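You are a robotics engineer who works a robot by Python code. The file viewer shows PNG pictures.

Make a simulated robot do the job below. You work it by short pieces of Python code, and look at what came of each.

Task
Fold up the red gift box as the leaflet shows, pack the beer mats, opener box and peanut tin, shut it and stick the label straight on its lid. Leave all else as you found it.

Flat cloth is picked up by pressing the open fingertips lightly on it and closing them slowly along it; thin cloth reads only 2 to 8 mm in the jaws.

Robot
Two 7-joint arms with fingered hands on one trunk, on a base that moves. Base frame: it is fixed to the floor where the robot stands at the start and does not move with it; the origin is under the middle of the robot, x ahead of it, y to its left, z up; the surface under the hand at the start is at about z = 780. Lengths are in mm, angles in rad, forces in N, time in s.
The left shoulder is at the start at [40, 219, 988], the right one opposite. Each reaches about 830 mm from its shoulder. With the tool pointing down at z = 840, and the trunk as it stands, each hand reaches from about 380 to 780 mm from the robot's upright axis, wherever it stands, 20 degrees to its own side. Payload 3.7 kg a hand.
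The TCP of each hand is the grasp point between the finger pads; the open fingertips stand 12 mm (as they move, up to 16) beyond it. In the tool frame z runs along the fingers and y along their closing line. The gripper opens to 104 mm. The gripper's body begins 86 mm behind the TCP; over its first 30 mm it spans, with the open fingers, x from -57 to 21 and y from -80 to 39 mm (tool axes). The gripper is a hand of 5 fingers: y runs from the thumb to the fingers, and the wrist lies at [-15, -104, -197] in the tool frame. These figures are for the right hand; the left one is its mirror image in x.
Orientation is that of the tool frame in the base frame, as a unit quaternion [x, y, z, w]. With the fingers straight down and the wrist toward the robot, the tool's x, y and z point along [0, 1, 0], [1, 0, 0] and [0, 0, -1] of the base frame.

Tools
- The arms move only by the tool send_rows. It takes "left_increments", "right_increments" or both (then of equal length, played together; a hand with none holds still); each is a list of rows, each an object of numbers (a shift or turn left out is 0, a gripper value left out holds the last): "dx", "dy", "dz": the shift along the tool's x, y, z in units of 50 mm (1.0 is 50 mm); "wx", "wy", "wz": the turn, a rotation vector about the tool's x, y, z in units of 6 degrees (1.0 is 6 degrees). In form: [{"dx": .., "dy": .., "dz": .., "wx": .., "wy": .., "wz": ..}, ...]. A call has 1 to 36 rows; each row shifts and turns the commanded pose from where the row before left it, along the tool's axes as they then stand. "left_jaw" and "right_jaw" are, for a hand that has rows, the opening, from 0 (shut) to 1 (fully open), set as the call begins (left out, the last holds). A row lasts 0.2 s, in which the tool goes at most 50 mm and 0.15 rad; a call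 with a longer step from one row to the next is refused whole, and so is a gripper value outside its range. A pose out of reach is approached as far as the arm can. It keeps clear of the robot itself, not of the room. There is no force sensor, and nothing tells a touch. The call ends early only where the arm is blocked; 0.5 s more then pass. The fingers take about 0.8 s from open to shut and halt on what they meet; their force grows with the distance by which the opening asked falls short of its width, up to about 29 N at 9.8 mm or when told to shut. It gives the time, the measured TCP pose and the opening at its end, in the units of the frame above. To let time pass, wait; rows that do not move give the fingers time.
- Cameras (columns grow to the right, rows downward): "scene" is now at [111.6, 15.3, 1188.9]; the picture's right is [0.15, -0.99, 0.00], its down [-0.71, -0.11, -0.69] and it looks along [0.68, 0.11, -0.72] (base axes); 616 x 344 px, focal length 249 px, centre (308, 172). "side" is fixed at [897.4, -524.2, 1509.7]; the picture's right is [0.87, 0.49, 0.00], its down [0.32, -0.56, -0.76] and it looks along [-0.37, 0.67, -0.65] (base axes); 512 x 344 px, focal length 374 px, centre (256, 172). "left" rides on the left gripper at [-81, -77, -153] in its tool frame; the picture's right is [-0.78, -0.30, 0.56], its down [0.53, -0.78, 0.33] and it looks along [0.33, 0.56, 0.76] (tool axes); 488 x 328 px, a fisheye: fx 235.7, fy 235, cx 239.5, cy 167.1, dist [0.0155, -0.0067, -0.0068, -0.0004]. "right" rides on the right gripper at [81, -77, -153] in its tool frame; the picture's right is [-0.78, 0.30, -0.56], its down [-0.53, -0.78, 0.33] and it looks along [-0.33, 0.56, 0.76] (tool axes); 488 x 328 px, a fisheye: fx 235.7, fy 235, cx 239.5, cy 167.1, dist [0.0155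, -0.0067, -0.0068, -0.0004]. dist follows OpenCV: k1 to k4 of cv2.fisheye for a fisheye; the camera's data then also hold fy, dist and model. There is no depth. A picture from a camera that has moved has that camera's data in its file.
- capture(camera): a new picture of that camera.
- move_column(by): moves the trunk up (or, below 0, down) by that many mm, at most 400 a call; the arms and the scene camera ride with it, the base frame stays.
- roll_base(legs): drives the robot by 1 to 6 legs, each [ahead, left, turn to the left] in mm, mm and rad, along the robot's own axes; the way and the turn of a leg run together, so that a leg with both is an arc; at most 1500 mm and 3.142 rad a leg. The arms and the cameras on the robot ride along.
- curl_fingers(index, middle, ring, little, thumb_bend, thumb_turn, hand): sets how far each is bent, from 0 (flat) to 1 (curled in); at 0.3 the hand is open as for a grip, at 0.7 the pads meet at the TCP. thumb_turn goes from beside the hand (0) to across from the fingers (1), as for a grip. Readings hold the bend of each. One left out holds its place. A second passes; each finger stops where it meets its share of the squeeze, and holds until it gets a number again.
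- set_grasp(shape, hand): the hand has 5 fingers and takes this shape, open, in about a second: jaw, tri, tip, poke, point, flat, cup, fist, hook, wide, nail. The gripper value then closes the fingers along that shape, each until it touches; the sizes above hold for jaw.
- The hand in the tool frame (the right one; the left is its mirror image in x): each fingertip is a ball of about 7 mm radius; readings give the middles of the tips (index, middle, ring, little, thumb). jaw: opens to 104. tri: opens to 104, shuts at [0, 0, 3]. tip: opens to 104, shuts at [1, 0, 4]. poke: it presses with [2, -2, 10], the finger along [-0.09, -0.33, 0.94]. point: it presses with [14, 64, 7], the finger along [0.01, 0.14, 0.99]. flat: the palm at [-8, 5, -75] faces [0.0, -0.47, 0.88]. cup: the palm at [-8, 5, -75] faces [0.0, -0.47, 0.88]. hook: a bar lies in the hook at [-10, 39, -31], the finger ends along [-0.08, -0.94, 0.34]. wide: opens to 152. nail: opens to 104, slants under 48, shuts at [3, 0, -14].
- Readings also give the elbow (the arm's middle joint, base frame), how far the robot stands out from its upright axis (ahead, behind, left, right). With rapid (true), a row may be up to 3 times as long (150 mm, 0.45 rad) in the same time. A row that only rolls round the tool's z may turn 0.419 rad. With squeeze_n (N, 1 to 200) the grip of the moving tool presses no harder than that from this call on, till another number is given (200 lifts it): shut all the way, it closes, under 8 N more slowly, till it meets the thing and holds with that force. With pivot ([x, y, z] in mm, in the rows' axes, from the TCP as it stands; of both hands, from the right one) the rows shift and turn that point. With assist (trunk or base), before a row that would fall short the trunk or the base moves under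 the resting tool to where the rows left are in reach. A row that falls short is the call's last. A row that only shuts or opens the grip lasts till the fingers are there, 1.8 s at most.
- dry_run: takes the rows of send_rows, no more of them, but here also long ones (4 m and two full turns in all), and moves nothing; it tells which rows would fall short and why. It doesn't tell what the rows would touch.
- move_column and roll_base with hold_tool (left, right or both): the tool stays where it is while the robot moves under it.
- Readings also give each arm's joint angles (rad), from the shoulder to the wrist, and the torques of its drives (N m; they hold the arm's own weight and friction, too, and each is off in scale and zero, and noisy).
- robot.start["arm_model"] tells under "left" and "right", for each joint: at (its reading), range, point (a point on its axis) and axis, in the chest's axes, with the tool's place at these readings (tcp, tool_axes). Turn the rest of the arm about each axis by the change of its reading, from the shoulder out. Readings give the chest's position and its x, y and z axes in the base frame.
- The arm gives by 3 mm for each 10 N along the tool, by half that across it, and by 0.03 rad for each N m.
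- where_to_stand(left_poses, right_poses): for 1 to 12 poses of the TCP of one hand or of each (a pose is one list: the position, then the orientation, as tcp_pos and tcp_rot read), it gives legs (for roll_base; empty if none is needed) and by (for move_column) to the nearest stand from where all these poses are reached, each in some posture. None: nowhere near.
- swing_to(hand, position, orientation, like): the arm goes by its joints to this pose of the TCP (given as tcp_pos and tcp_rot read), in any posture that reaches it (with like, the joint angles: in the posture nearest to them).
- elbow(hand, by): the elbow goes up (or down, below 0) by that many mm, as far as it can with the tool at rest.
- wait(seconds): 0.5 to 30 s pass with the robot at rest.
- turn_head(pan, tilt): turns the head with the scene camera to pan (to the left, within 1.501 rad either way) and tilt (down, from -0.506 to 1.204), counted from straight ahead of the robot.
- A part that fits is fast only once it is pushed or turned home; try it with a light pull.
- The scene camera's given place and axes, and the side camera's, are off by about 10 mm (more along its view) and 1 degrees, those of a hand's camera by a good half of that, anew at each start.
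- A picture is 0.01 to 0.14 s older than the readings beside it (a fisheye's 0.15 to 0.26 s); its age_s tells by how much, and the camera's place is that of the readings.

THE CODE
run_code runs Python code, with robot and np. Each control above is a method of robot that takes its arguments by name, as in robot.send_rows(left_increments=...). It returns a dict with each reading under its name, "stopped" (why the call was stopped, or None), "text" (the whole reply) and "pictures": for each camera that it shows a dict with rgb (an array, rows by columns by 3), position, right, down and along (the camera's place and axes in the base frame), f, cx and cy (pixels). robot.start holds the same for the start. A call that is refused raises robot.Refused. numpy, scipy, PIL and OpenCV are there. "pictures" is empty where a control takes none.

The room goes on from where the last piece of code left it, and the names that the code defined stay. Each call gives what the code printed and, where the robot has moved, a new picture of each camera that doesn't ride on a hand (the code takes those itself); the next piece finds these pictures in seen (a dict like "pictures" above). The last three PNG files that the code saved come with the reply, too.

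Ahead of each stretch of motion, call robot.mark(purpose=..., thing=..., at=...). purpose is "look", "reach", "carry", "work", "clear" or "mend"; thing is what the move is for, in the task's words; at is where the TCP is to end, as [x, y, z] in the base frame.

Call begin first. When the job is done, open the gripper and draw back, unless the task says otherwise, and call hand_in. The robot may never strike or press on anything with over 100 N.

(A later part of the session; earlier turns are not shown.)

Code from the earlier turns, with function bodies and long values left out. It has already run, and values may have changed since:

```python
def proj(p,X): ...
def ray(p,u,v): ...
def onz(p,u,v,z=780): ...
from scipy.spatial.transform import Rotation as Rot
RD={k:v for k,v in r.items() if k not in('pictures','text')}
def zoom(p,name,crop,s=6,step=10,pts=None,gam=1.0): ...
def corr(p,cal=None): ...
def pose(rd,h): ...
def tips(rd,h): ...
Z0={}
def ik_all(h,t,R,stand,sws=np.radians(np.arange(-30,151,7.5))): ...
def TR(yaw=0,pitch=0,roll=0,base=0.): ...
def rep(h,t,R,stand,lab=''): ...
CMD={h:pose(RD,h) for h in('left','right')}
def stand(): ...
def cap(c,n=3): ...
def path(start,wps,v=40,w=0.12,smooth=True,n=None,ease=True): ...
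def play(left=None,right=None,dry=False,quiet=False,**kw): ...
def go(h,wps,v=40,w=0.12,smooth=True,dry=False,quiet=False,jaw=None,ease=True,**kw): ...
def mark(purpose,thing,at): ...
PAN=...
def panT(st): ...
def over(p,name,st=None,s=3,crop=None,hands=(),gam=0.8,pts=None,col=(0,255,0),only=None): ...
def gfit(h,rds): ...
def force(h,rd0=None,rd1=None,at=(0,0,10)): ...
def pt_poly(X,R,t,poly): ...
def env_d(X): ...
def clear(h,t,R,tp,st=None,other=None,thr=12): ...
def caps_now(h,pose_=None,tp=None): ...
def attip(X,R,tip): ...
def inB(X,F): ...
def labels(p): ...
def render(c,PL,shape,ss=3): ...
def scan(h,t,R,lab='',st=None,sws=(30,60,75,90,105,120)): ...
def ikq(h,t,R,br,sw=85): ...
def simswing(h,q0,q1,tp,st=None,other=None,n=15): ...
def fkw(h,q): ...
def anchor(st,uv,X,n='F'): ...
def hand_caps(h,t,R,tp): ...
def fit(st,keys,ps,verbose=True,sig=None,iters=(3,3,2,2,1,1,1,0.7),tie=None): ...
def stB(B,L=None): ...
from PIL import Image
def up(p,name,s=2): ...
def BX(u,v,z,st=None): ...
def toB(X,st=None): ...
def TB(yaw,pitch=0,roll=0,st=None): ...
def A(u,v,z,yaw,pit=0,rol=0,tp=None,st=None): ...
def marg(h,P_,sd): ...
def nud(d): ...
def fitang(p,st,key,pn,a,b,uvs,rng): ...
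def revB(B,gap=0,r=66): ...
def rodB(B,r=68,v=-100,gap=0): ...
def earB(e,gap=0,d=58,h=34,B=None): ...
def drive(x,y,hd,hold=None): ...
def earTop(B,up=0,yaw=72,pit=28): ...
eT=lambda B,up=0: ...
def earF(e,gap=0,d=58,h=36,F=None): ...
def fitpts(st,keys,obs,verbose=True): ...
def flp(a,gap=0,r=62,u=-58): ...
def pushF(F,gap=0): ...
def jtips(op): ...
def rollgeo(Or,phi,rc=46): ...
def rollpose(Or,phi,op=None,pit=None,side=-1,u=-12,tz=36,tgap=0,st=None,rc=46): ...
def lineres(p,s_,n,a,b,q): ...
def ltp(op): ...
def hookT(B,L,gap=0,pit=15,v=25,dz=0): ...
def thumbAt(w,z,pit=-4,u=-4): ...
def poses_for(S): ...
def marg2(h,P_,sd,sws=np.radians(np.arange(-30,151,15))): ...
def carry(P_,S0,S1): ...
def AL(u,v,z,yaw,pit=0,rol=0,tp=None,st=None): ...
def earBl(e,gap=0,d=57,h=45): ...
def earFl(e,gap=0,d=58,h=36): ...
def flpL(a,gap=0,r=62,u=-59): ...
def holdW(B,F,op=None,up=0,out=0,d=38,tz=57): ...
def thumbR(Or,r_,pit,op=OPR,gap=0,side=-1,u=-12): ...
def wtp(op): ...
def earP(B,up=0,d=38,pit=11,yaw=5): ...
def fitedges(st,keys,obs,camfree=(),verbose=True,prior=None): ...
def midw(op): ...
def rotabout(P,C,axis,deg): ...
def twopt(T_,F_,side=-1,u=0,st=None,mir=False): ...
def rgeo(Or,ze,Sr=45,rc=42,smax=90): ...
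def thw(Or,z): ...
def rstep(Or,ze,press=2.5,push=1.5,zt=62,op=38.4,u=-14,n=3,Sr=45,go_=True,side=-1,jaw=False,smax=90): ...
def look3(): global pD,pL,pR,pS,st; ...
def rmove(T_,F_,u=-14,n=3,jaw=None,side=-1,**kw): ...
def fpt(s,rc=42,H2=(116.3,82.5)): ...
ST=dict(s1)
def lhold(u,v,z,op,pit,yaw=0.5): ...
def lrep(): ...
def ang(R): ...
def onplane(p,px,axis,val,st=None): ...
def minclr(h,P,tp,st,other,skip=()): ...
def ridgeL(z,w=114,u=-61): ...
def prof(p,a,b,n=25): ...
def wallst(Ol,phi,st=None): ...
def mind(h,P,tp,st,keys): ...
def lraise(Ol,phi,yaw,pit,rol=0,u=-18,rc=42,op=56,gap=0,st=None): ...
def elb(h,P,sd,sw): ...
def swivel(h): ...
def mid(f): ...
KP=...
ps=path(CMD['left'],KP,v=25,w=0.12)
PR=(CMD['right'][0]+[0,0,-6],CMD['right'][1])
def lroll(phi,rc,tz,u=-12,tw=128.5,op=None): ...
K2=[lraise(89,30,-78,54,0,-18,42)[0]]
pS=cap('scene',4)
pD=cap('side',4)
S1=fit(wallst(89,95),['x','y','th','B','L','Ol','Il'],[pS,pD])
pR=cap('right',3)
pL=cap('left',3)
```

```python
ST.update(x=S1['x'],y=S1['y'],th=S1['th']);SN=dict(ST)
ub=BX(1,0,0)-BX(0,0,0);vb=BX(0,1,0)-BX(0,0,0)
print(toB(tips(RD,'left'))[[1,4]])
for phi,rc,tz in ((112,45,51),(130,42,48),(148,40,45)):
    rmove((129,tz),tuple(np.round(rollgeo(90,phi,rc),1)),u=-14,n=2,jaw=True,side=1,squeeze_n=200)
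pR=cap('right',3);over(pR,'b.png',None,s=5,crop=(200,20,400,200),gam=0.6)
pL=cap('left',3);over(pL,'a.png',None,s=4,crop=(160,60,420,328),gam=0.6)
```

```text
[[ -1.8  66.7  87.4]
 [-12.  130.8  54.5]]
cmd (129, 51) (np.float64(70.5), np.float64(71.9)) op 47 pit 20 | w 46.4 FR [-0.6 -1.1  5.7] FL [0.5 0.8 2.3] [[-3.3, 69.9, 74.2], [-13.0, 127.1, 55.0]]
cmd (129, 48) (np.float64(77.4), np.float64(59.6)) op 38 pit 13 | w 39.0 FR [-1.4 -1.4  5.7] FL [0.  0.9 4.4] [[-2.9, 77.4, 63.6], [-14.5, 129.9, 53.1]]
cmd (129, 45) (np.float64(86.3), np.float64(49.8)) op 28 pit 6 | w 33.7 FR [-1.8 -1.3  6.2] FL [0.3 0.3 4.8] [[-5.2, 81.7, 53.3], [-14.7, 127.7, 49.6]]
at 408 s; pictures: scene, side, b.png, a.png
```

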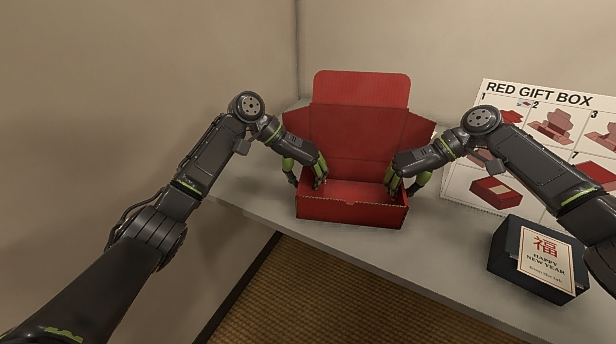

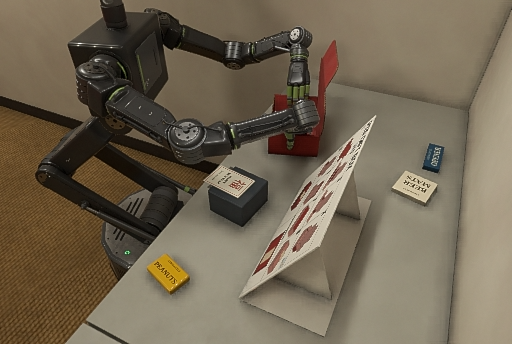

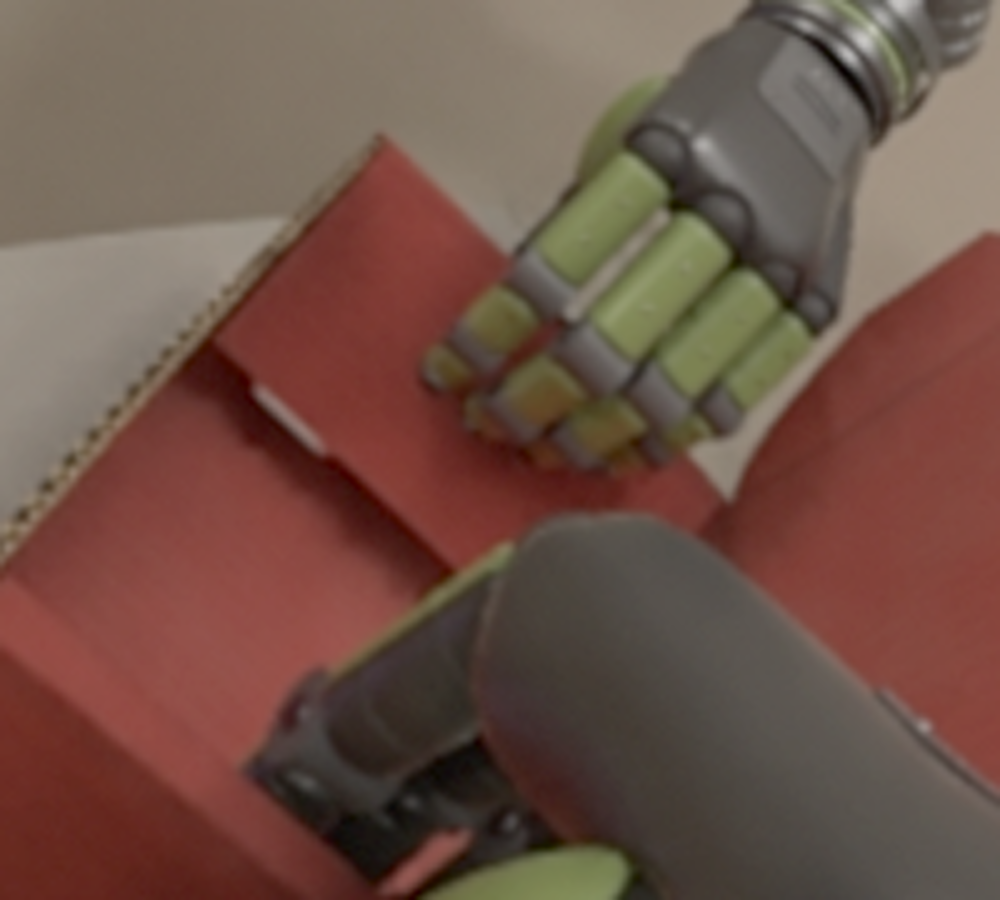

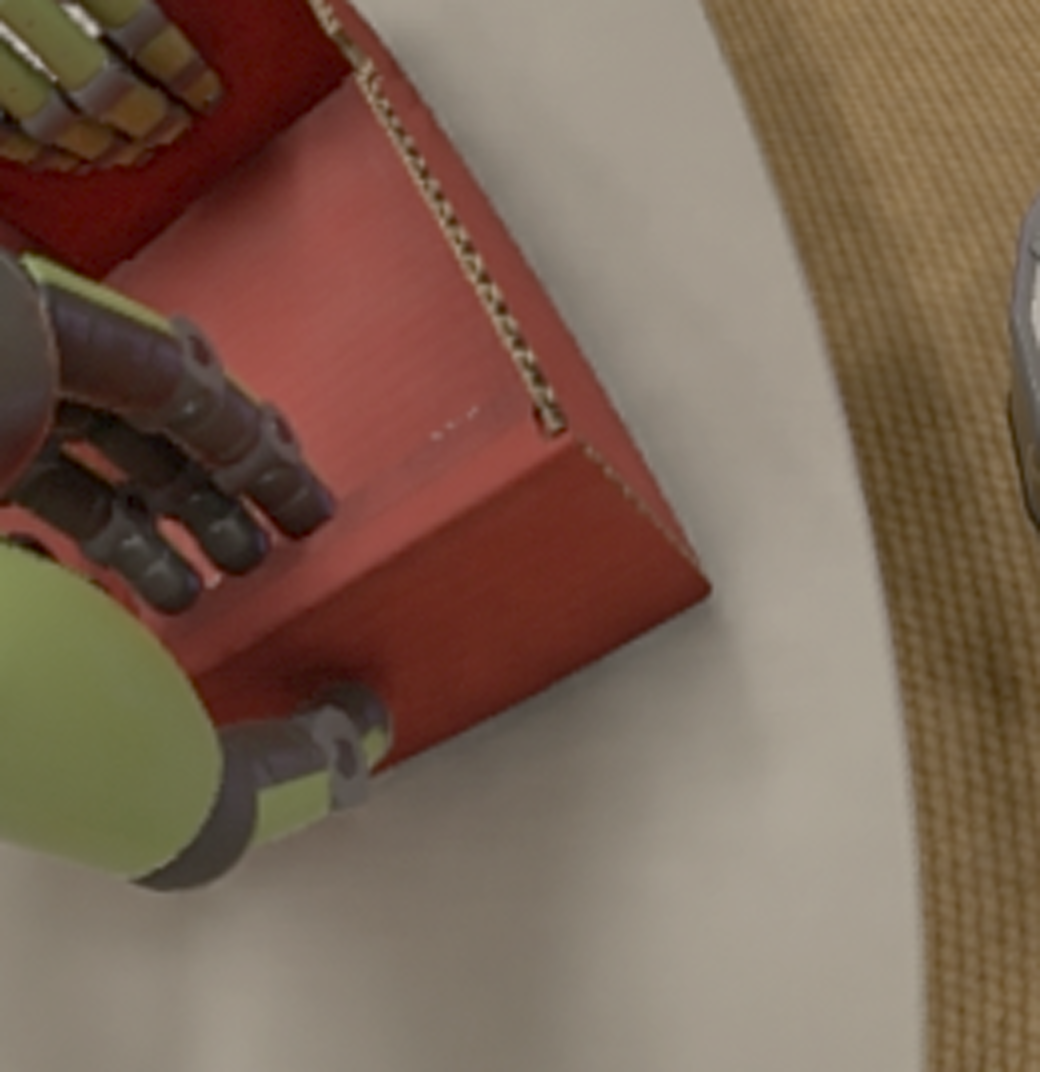

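```python
for phi,rc,tz in ((163,40,43),(175,40,41)):
    rmove((129,tz),tuple(np.round(rollgeo(90,phi,rc),1)),u=-14,n=2,jaw=True,side=1,squeeze_n=200)
pR0=cap('right',1);pR0=cap('right',3)
P=(BX(-14,117.5,40),CMD['left'][1]);print(toB(CMD['left'][0]))
play(left=path(CMD['left'],[P],n=2),left_jaw=0.0,squeeze_n=16,quiet=True);print(force('left'),force('right'),RD['left_width'],toB(tips(RD,'left'))[[0,1,4]])
pR=cap('right',1);pR=cap('right',4)
Image.fromarray(np.concatenate([zoom(p,None,(230,40,350,160),5,10,gam=0.5) for p in (pR0,pR)],1)).save('b.png')
pL=cap('left',3);over(pL,'a.png',None,s=6,crop=(190,110,370,270),gam=0.6)
```

```text
cmd (129, 43) (np.float64(94.7), np.float64(42.8)) op 19 pit 0 | w 30.0 FR [-1.6 -0.3  5.1] FL [ 0.6 -2.   3.1] [[-2.7, 88.8, 45.7], [-14.1, 129.6, 47.2]]
cmd (129, 41) (np.float64(102.6), np.float64(38.8)) op 11 pit -5 | w 23.1 FR [-1.3  0.2  5.3] FL [ 1.  -3.1  4.6] [[-4.5, 93.8, 41.1], [-15.7, 126.1, 45.9]]
[-14.  114.9  43.9]
[ 1.4 -4.5 10.6] [-0.9  1.1  4.8] 22.8 [[-21.2  97.2  41.3]
 [ -4.8  95.8  41.9]
 [-16.4 127.   47.4]]
at 411 s; pictures: scene, side, b.png, a.png
```

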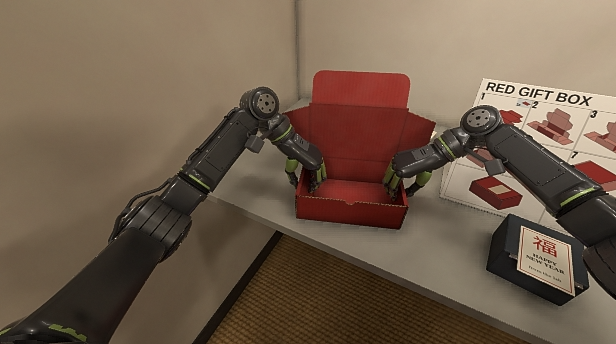

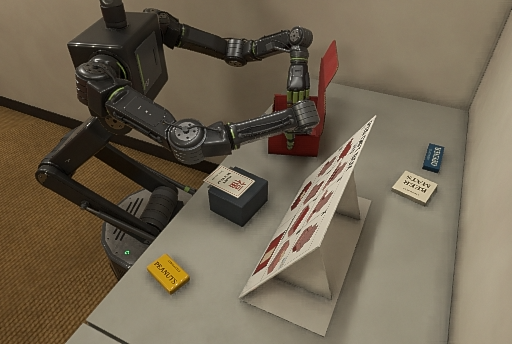

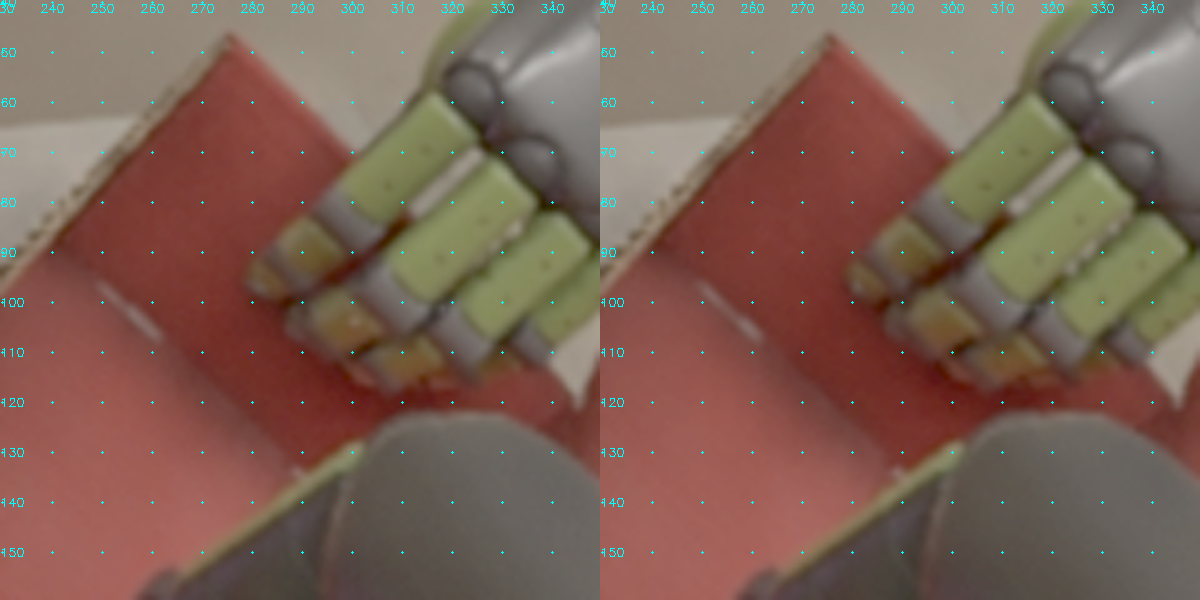

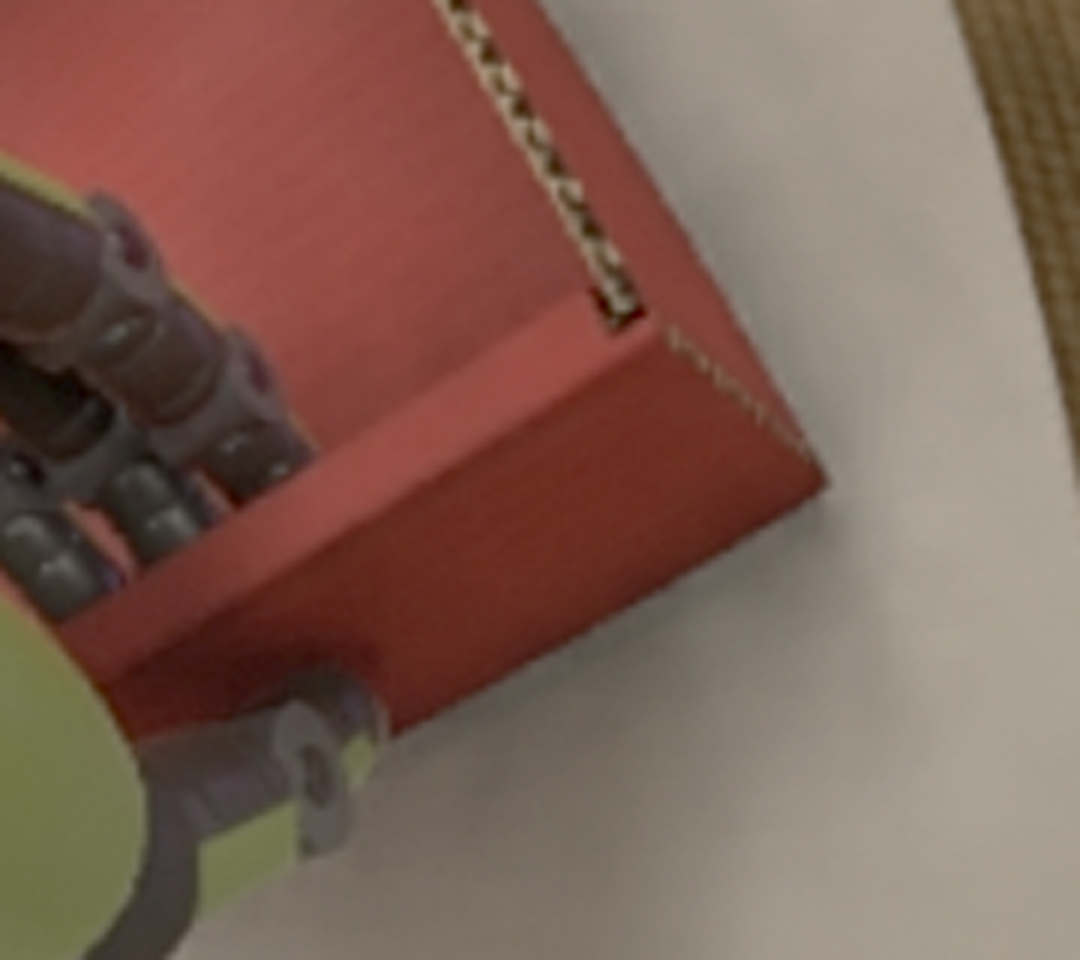

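```python
tt=ltp(16)[4]
def lp(pit,w,z,u=-14): return attip(BX(u,w,z),TB(-90,pit),tt)
print(toB(CMD['left'][0]+CMD['left'][1]@tt))
play(left=path(CMD['left'],[lp(2,130,46),lp(8,131.5,45.5)],n=5),left_jaw=0.0,squeeze_n=24,quiet=True);print(force('left'),force('right'),RD['left_width'],toB(tips(RD,'left'))[[0,1,4]])
pR1=cap('right',1);pR1=cap('right',4)
Image.fromarray(np.concatenate([zoom(p,None,(230,40,350,160),5,10,gam=0.5) for p in (pR,pR1)],1)).save('b.png')
pL=cap('left',3);over(pL,'a.png',None,s=6,crop=(190,110,370,270),gam=0.6)
```

```text
[-14.  133.7  38.6]
[ 0.2 -2.4 -2.6] [-0.3  0.2  5.1] 18.6 [[-20.2  99.2  47.7]
 [ -3.3  98.8  49.1]
 [-14.9 127.9  47.5]]
at 412 s; pictures: scene, side, b.png, a.png
```

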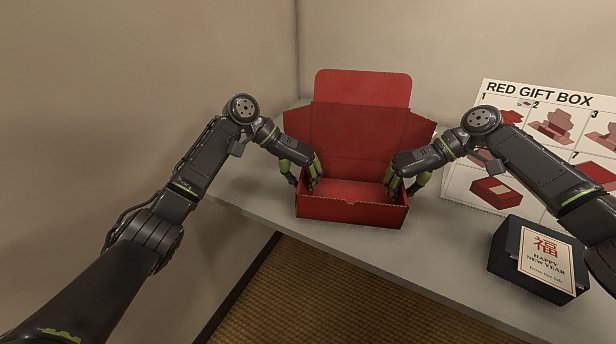

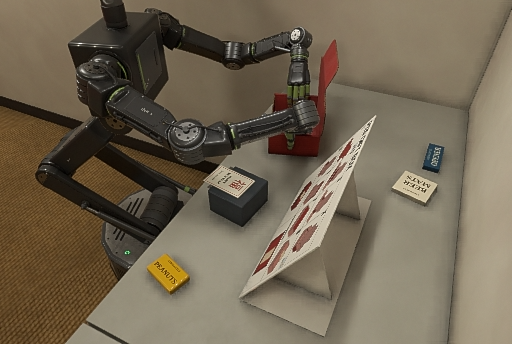

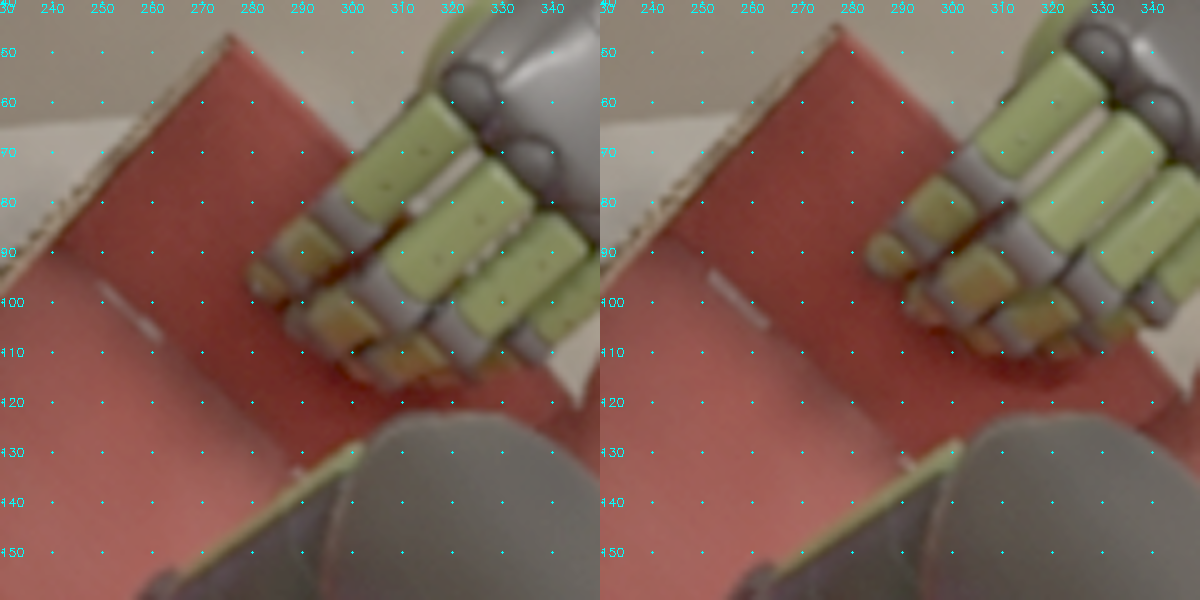

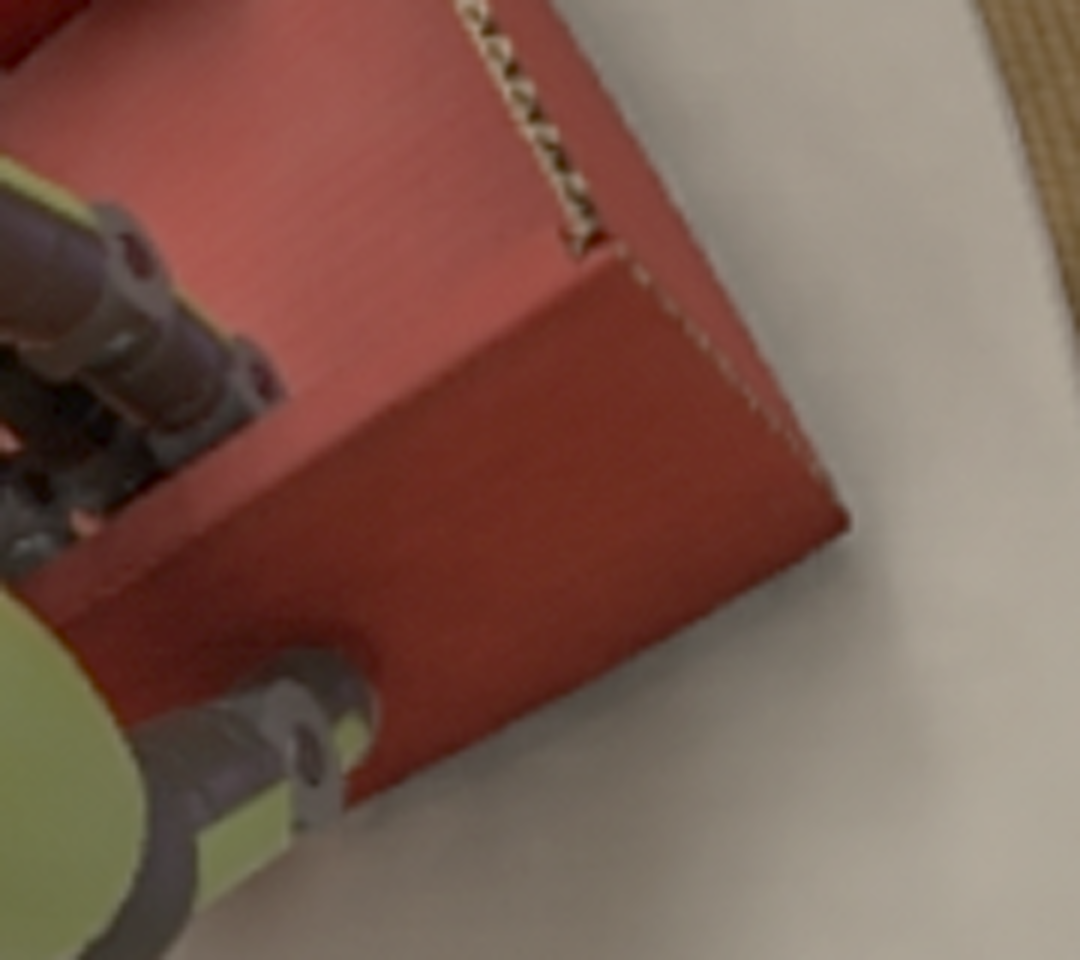

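```python
print(RD['left_fingertips'])
tt=ltp(26)[4]
P1=lp(4,131,44);P2=lp(-2,131,22)
print(clear('left',*P2,ltp(26),dict(wallst(90,165),Sl=88,Il=77),caps_now('right',pose(RD,'right')),thr=8))
play(left=[P1]+path(P1,[P2],n=3),left_jaw=29/104,squeeze_n=200,quiet=True);print(force('left'),force('right'),RD['left_width'],toB(tips(RD,'left'))[[0,1,4]])
tt=ltp(12)[4]
play(left=path(CMD['left'],[lp(5,131,21.5)],n=4),left_jaw=0.0,squeeze_n=200,quiet=True);print(force('left'),force('right'),RD['left_width'],toB(tips(RD,'left'))[[0,1,4]])
pR2=cap('right',1);pR2=cap('right',4)
Image.fromarray(np.concatenate([zoom(p,None,(230,40,350,160),5,10,gam=0.5) for p in (pR1,pR2)],1)).save('b.png')
pL=cap('left',3);over(pL,'a.png',None,s=6,crop=(190,110,370,270),gam=0.6)
```

```text
[[-5.8, 17.2, 4.8], [11.1, 17.8, 3.4], [27.1, 17.9, 0.1], [43.0, 14.9, -12.1], [-0.5, -11.3, 1.2]]
f1/Il:-0 f0/Il:-0 ft/Ol:1 f2/Il:2 pt/Sl:4 pt/Ol:4 ft/eFl:5
[-1.1  1.2  3.3] [ 0.4 -0.   5.1] 30.6 [[-20.4  85.6  19.6]
 [ -3.   85.8  19.7]
 [-14.  128.   23.5]]
[-1.7  2.7 -0.2] [ 1.3 -3.3  5.8] 14.8 [[-19.  105.3  23.4]
 [ -3.8 104.2  23.8]
 [-13.8 123.8  26. ]]
at 415 s; pictures: scene, side, b.png, a.png
```

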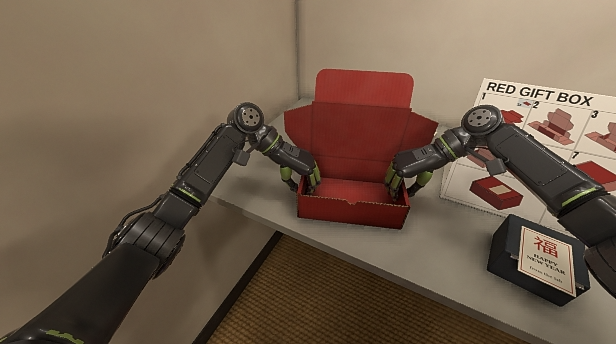

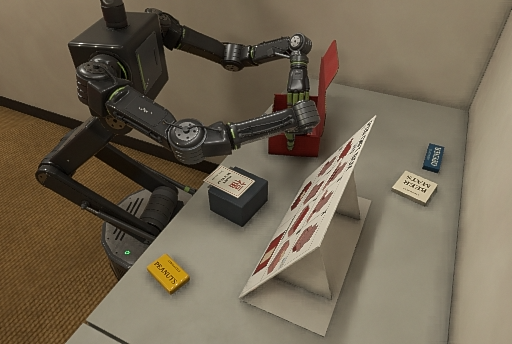

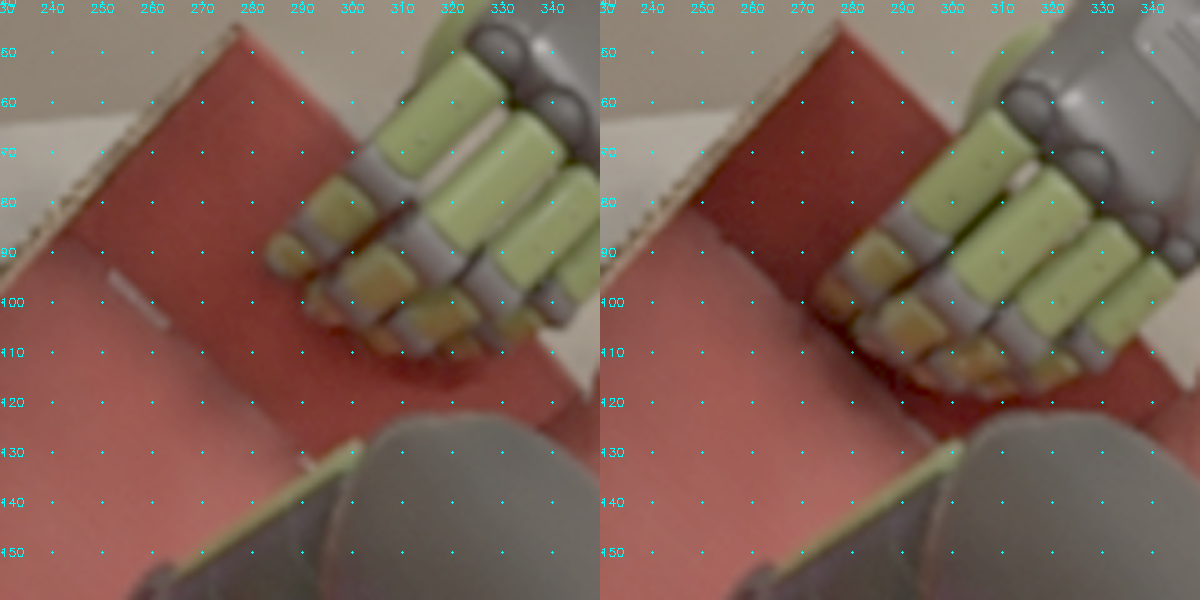

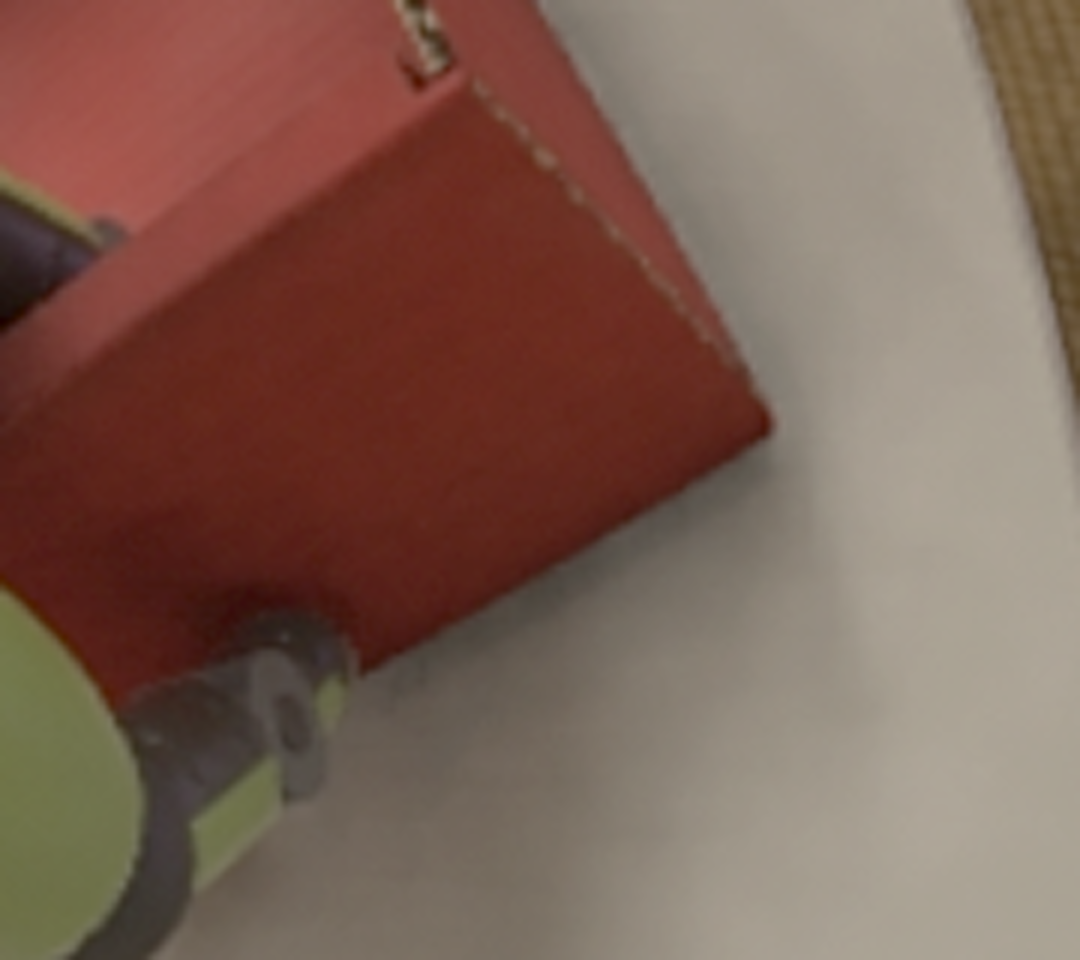

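```python
P=(CMD['left'][0]+[0,0,-4]+1.0*vb,CMD['left'][1])
play(left=[P,P],quiet=True);print(force('left'),force('right'))
pR2=cap('right',3)
mark('clear','red gift box: left side wall',P[0])
play(left=[(P[0]+[0,0,1.5],P[1])],left_jaw=34/104,quiet=True);print(force('left'),force('right'),RD['left_width'],toB(tips(RD,'left'))[[0,1,4]])
pR3=cap('right',1);pR3=cap('right',4)
Image.fromarray(np.concatenate([zoom(p,None,(230,40,350,160),5,10,gam=0.5) for p in (pR2,pR3)],1)).save('b.png')
pL=cap('left',3);over(pL,'a.png',None,s=3,crop=(100,0,488,328),gam=0.6)
```

```text
[-1.   1.2 -0.3] [ 1.1 -2.5  5.7]
[ 0.2 -0.3 -0.1] [ 0.9 -2.4  5.3] 33.3 [[-20.7  95.   21.6]
 [ -2.9  95.6  21.6]
 [-14.9 145.   17.3]]
at 417 s; pictures: scene, side, b.png, a.png
```

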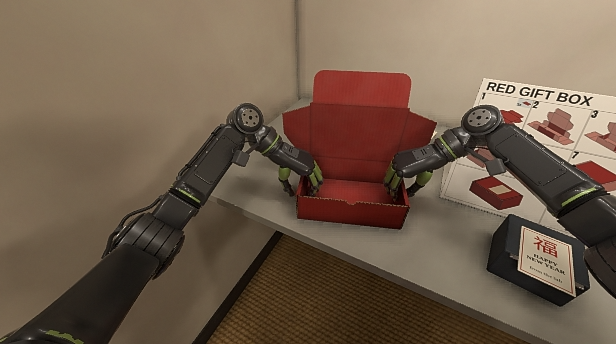

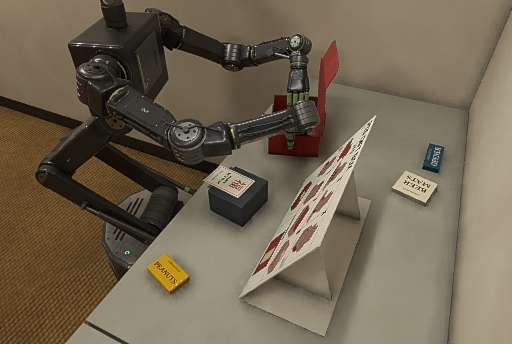

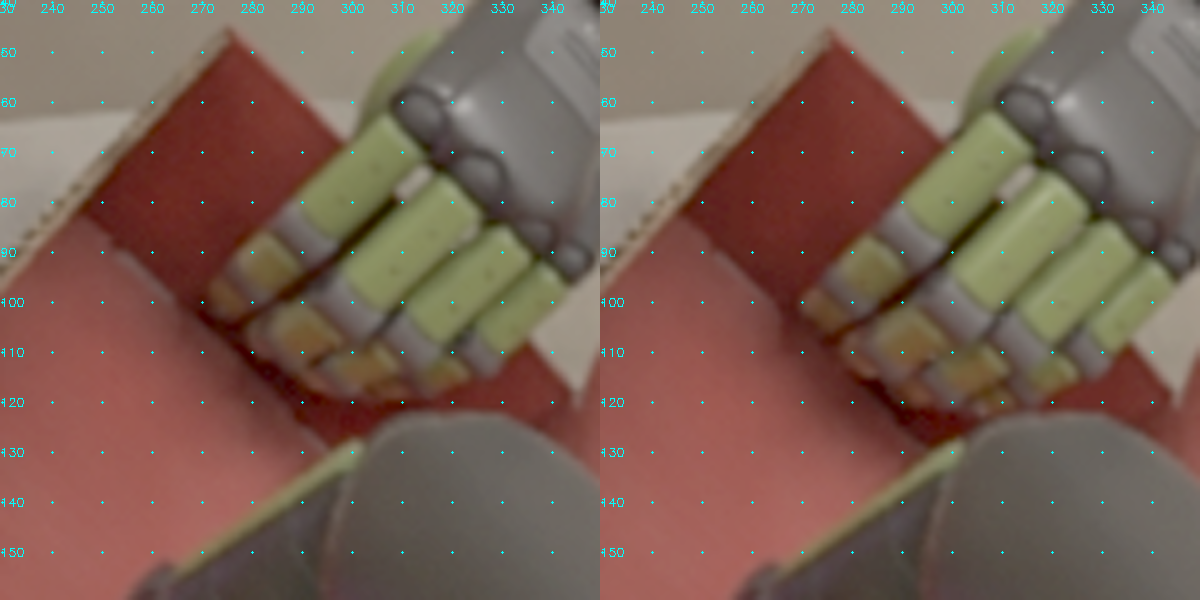

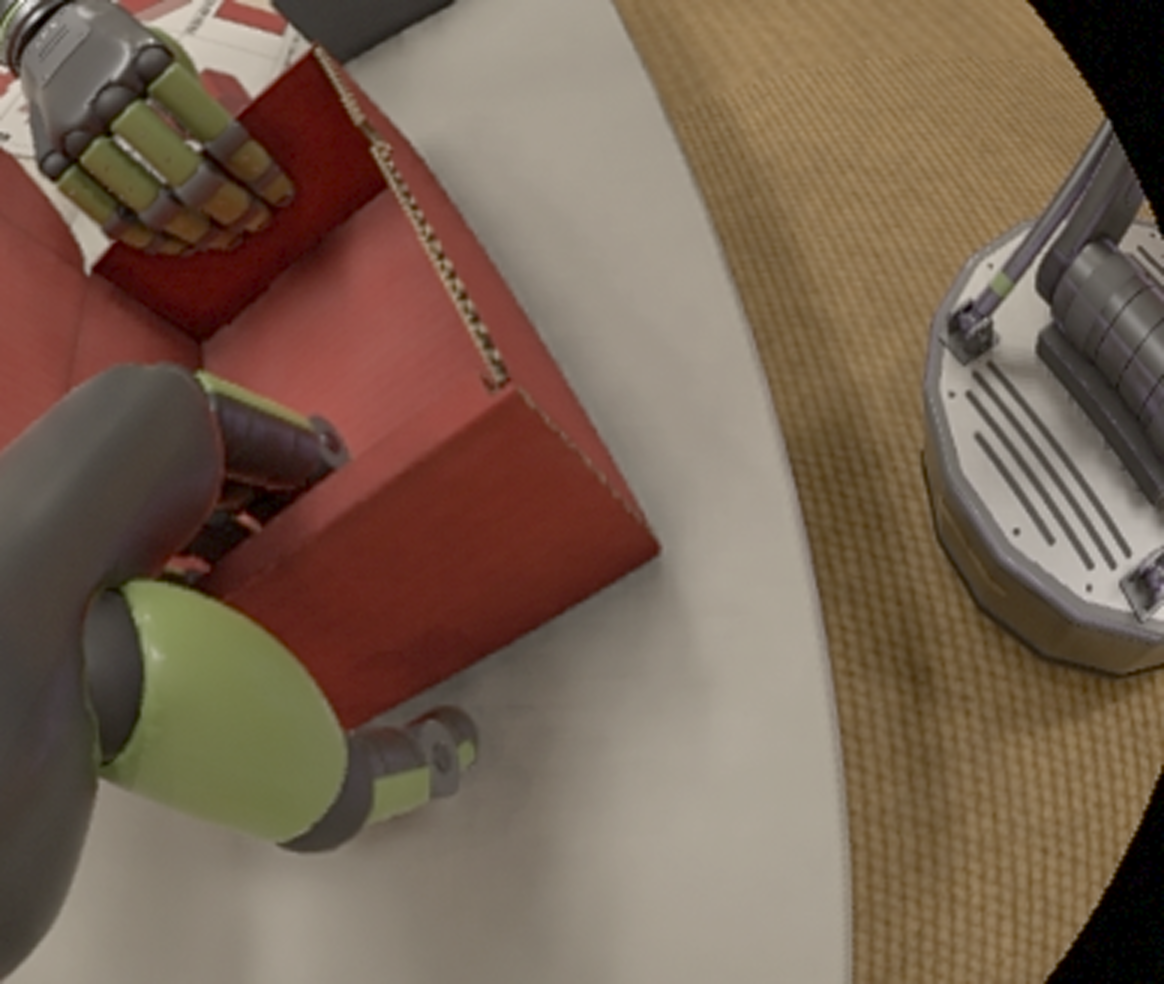

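```python
ST.update(Ol=90,Sl=90,Il=90,eBl=90,eFl=90,eBr=90,eFr=90,Sr=90,Ir=90,B=90,F=91,L=0)
pS=cap('scene',5);pD=cap('side',6)
S1=fit(dict(ST),['x','y','th','L','T'],[pS,pD]);ST.update(S1)
zoom(pD,'a.png',(0,0,230,290),4,10,gam=0.6)
zoom(pD,'b.png',(380,130,460,215),12,5,gam=0.8)
zoom(pD,'c.png',(135,245,205,305),14,5,gam=0.8)
```

```text
{'x': 500.5, 'y': 448.8, 'th': 23.2, 'L': 0.2, 'T': -23.5}
at 417 s; pictures: a.png, b.png, c.png
```

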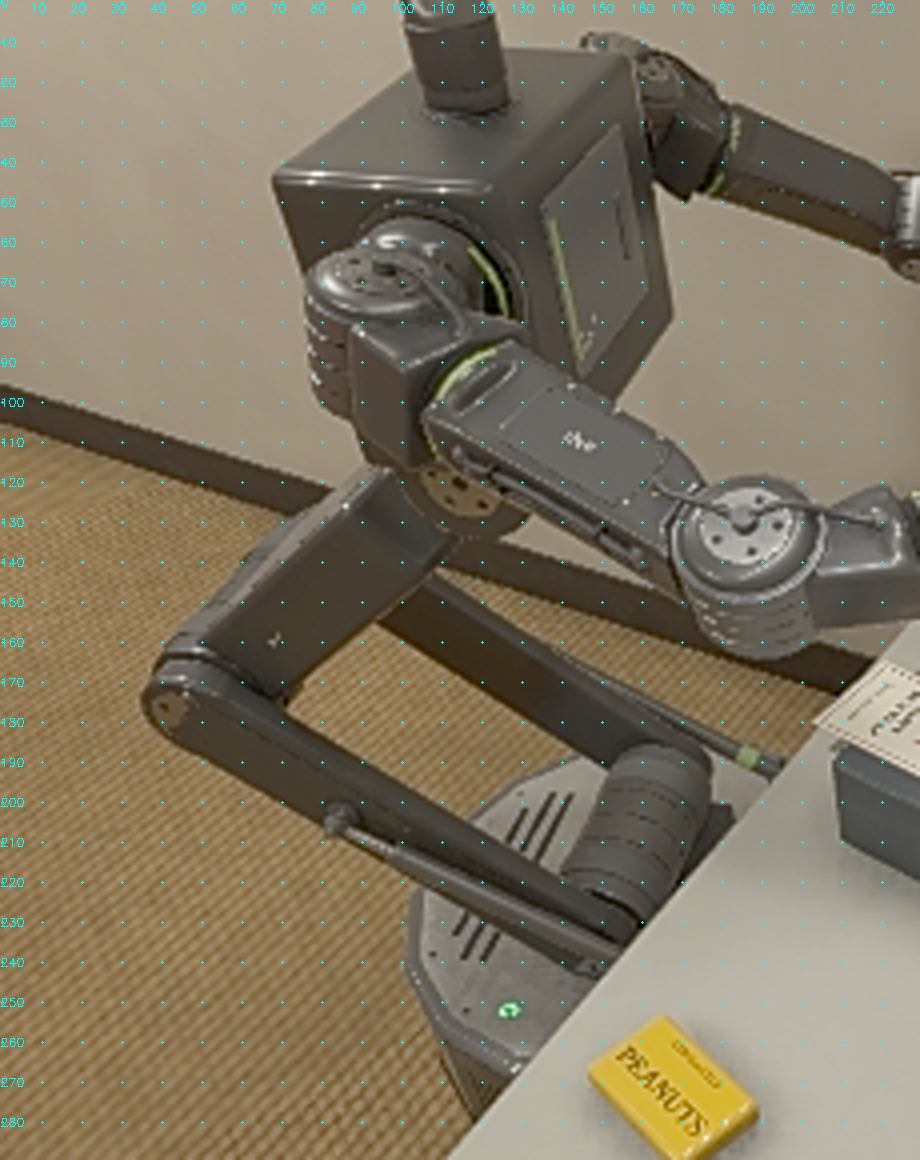

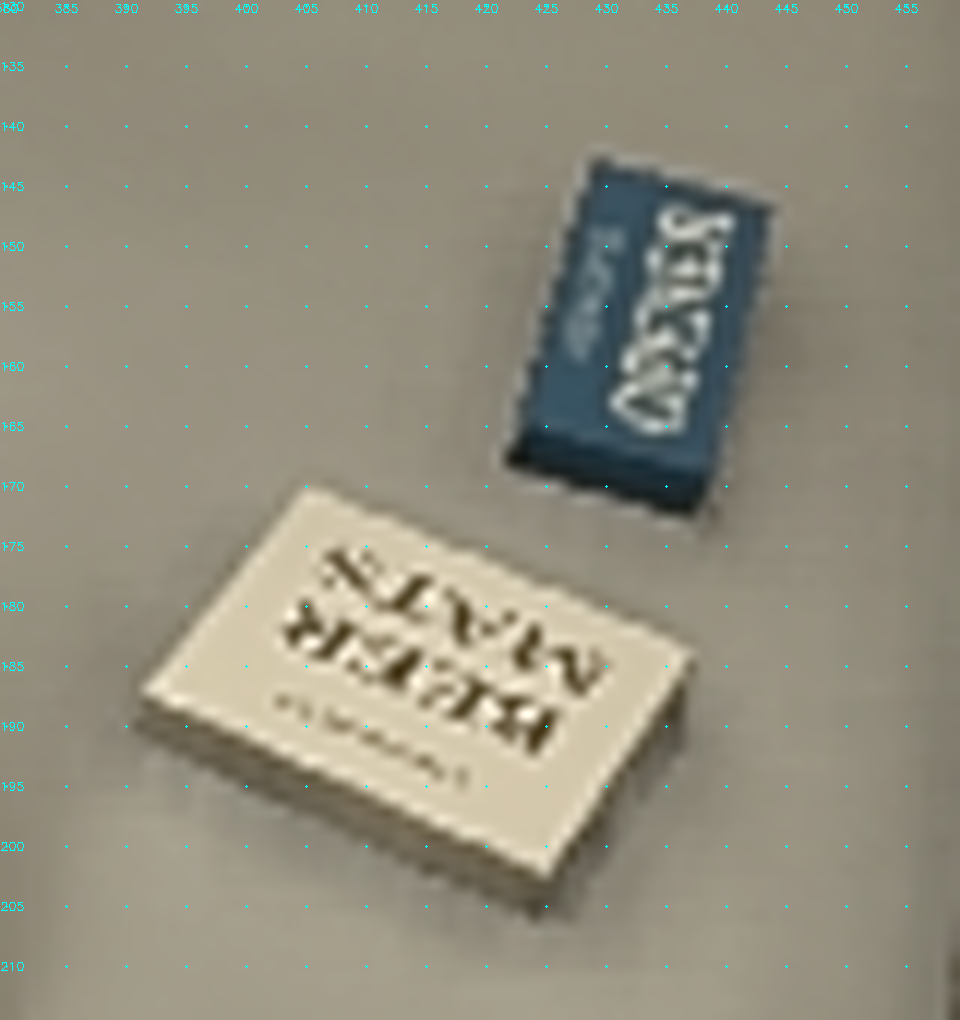

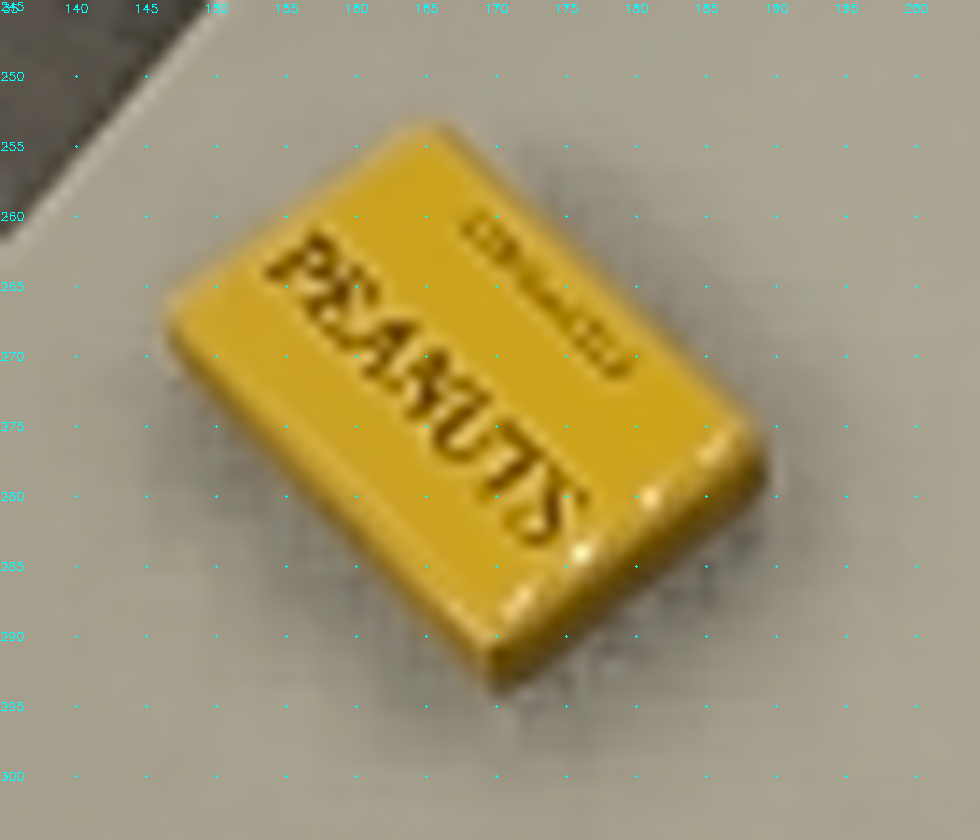

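```python
cD=corr(pD)
def item(top,pairs):
    hs=[]
    for a,b in pairs:
        B_=onz(cD,*b,780.5);zs=np.arange(785,812,0.25);e=[np.linalg.norm(proj(cD,np.array([B_[0],B_[1],z]))-np.array(a)) for z in zs];hs.append(zs[np.argmin(e)]-780.5)
    h=np.mean(hs);Q=np.array([onz(cD,*p,780.5+h) for p in top]);E=np.roll(Q,-1,0)-Q
    print('h',hs,'c',Q.mean(0).round(1),'sides',np.linalg.norm(E,axis=1).round(1),'dirs',np.degrees(np.arctan2(E[:,1],E[:,0])).round(1));return Q
Qm=item([(404.8,169.6),(391.2,187.2),(425.2,202.4),(437.6,184)],[((425.2,202.4),(424.3,206)),((391.2,187.2),(390.8,190.3))])
Qo=item([(428.7,142.4),(422.6,164.9),(438.6,169.1),(444.2,146.3)],[((422.6,164.9),(421.4,168.4)),((438.6,169.1),(437.3,172.6))])
Qt=item([(165.3,252.3),(145.5,266.5),(169.8,290.8),(189.7,275.7)],[((169.8,290.8),(170.6,294.8))])
sx,sy,hd,cz=stand();a_=np.array([np.cos(hd),np.sin(hd),0]);l_=np.array([-np.sin(hd),np.cos(hd),0]);o_=np.array([sx,sy,0])
def sag(px,l):
    d=ray(cD,*px);c=np.array(cD['position']);t=(l-(c-o_)@l_)/(d@l_);X=c+t*d;return round((X-o_)@a_),round(X[2])
for nm,px,l in (('chest top front R',(123,46),-140),('chest top back R',(68,44),-140),('chest top front L',(157,13),140),('chest bottom front L',(167,79),130),('hip',(115,120),-70),('knee',(41,176),-100),('ankle',(160,218),-70),('base right',(112,245),-230)): print(nm,sag(px,l))
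print(Z0['right']['S'],RD['trunk travel left (down, up)'])
```

```text
h [np.float64(13.0), np.float64(11.25)] c [912.3 365.8 792.6] sides [97.4 95.7 94.2 97. ] dirs [-99.6  -9.4  79.6 168.8]
h [np.float64(13.5), np.float64(13.5)] c [935.4 533.4 794. ] sides [127.2  45.1 126.4  46.9] dirs [ -87.9    3.6   91.3 -177.4]
h [np.float64(15.5)] c [ 487.1 -196.4  796. ] sides [54.4 90.1 53.  91.4] dirs [-104.6  -14.    74.   165.1]
chest top front R (102, 1114)
chest top back R (-56, 1111)
chest top front L (96, 1110)
chest bottom front L (96, 883)
hip (-28, 825)
knee (-385, 557)
ankle (46, 352)
base right (-92, 351)
[  38.47547794 -220.20002987    0.42715804] [-278.0, 194.0]
at 417 s; pictures: none, as the robot has not moved
```

```python
MAT=np.array([912.3,365.8]);OPN=np.array([935.4,533.4]);TIN=np.array([487.1,-196.4])
def armclr(h,P,sd,st,sws=(0,20,40,60,80,100,120)):
    T=panT(st);res=[]
    for sw,q,E,m in ik_all(h,*P,sd,sws=np.radians(sws)):
        S=np.array([sd[0],sd[1],sd[3]])+Rot.from_euler('z',sd[2]).as_matrix()@Z0[h]['S'];W=P[0]+P[1]@Z0[h]['wt'];best=(999,'')
        for a,b,r_ in ((S,E,55),(E,W,44)):
            X=np.linspace(a,b,14);D=env_d(X)
            for k in('L','T','Dl','Dr'): D[k]=pt_poly(X,*T[k],PAN[k][3])-1.5
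            for k,v in D.items():
                if v.min()-r_<best[0]: best=(v.min()-r_,k)
        res.append(f'{np.degrees(sw):.0f}:{best[0]:.0f}{best[1]}')
    return ' '.join(res)
PM=(np.array([*MAT,793.]),TR(-10));PO=(np.array([*OPN,793.]),TR(2))
for sd in ((215,400,0,1200),(250,420,0,1230),(250,450,0,1230),(270,450,5,1230),(270,420,-5,1230)):
    sd=(sd[0],sd[1],np.radians(sd[2]),sd[3]);print(sd)
    for h,P in (('right',PM),('left',PO)):
        rep(h,*P,sd);print('       ',armclr(h,P,sd,ST))
```

```text
(215, 400, np.float64(0.0), 1200)
           r wristloc [ 592.  -31. -210.] d=622  NONE
        
           l wristloc [ 615.  145. -210.] d=619  NONE
        
(250, 420, np.float64(0.0), 1230)
           r wristloc [ 557.  -51. -240.] d=596  sw -30..142 best 82 m=0.39 q=[ 1.1 -0.  -1.6  0.6  0.7 -0.8  1.1] 
        0:-3Dr 20:3Dr 40:13Dr 60:25Dr 80:29leaf 100:30leaf 120:33leaf
           l wristloc [ 580.  125. -240.] d=600  sw -30..142 best 68 m=0.48 q=[ 1.1  0.1 -1.2  0.5  0.7 -0.7  0.7] wallgap 239..320
        0:-47T 20:-28T 40:-10T 60:6T 80:18T 100:28T 120:36T
(250, 450, np.float64(0.0), 1230)
           r wristloc [ 557.  -81. -240.] d=588  sw -30..142 best 82 m=0.49 q=[ 1.1  0.1 -1.5  0.7  0.7 -0.9  1.1] 
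        0:-14Dr 20:-6Dr 40:6Dr 60:21Dr 80:29leaf 100:30leaf 120:33leaf
           l wristloc [ 580.   95. -240.] d=606  sw -30..142 best 60 m=0.37 q=[ 1.1 -0.  -1.1  0.4  0.6 -0.7  0.7] wallgap 241..298
        0:-31T 20:-17T 40:-3T 60:9T 80:18T 100:25T 120:30T
(270, 450, np.float64(0.08726646259971647), 1230)
           r wristloc [ 528. -127. -240.] d=553  sw -30..142 best 82 m=0.72 q=[ 1.1  0.3 -1.5  1.   0.6 -1.   1.3] 
        0:-37Dr 20:-21Dr 40:6Dr 60:12leaf 80:9leaf 100:11leaf 120:18leaf
           l wristloc [ 567.   46. -240.] d=605  sw -30..142 best 82 m=0.31 q=[ 1.1 -0.1 -1.6  0.4  0.9 -0.7  0.8] wallgap 239..297
        0:-30T 20:-15T 40:-1T 60:10T 80:20T 100:27T 120:32T
(270, 420, np.float64(-0.08726646259971647), 1230)
           r wristloc [ 539.   -4. -240.] d=596  sw -15..142 best 82 m=0.31 q=[ 1.1 -0.1 -1.6  0.6  0.7 -0.8  1.1] 
        0:-3Dr 20:3Dr 40:13Dr 60:25Dr 80:29leaf 100:30leaf 120:33leaf
           l wristloc [ 547.  173. -240.] d=565  sw -30..142 best 90 m=0.76 q=[ 1.1  0.4 -1.6  0.9  0.7 -0.8  1.1] wallgap 185..347
        0:-37Dl 20:-10Dl 40:23Dl 60:44T 80:62T 100:74T 120:84T
at 417 s; pictures: none, as the robot has not moved
```

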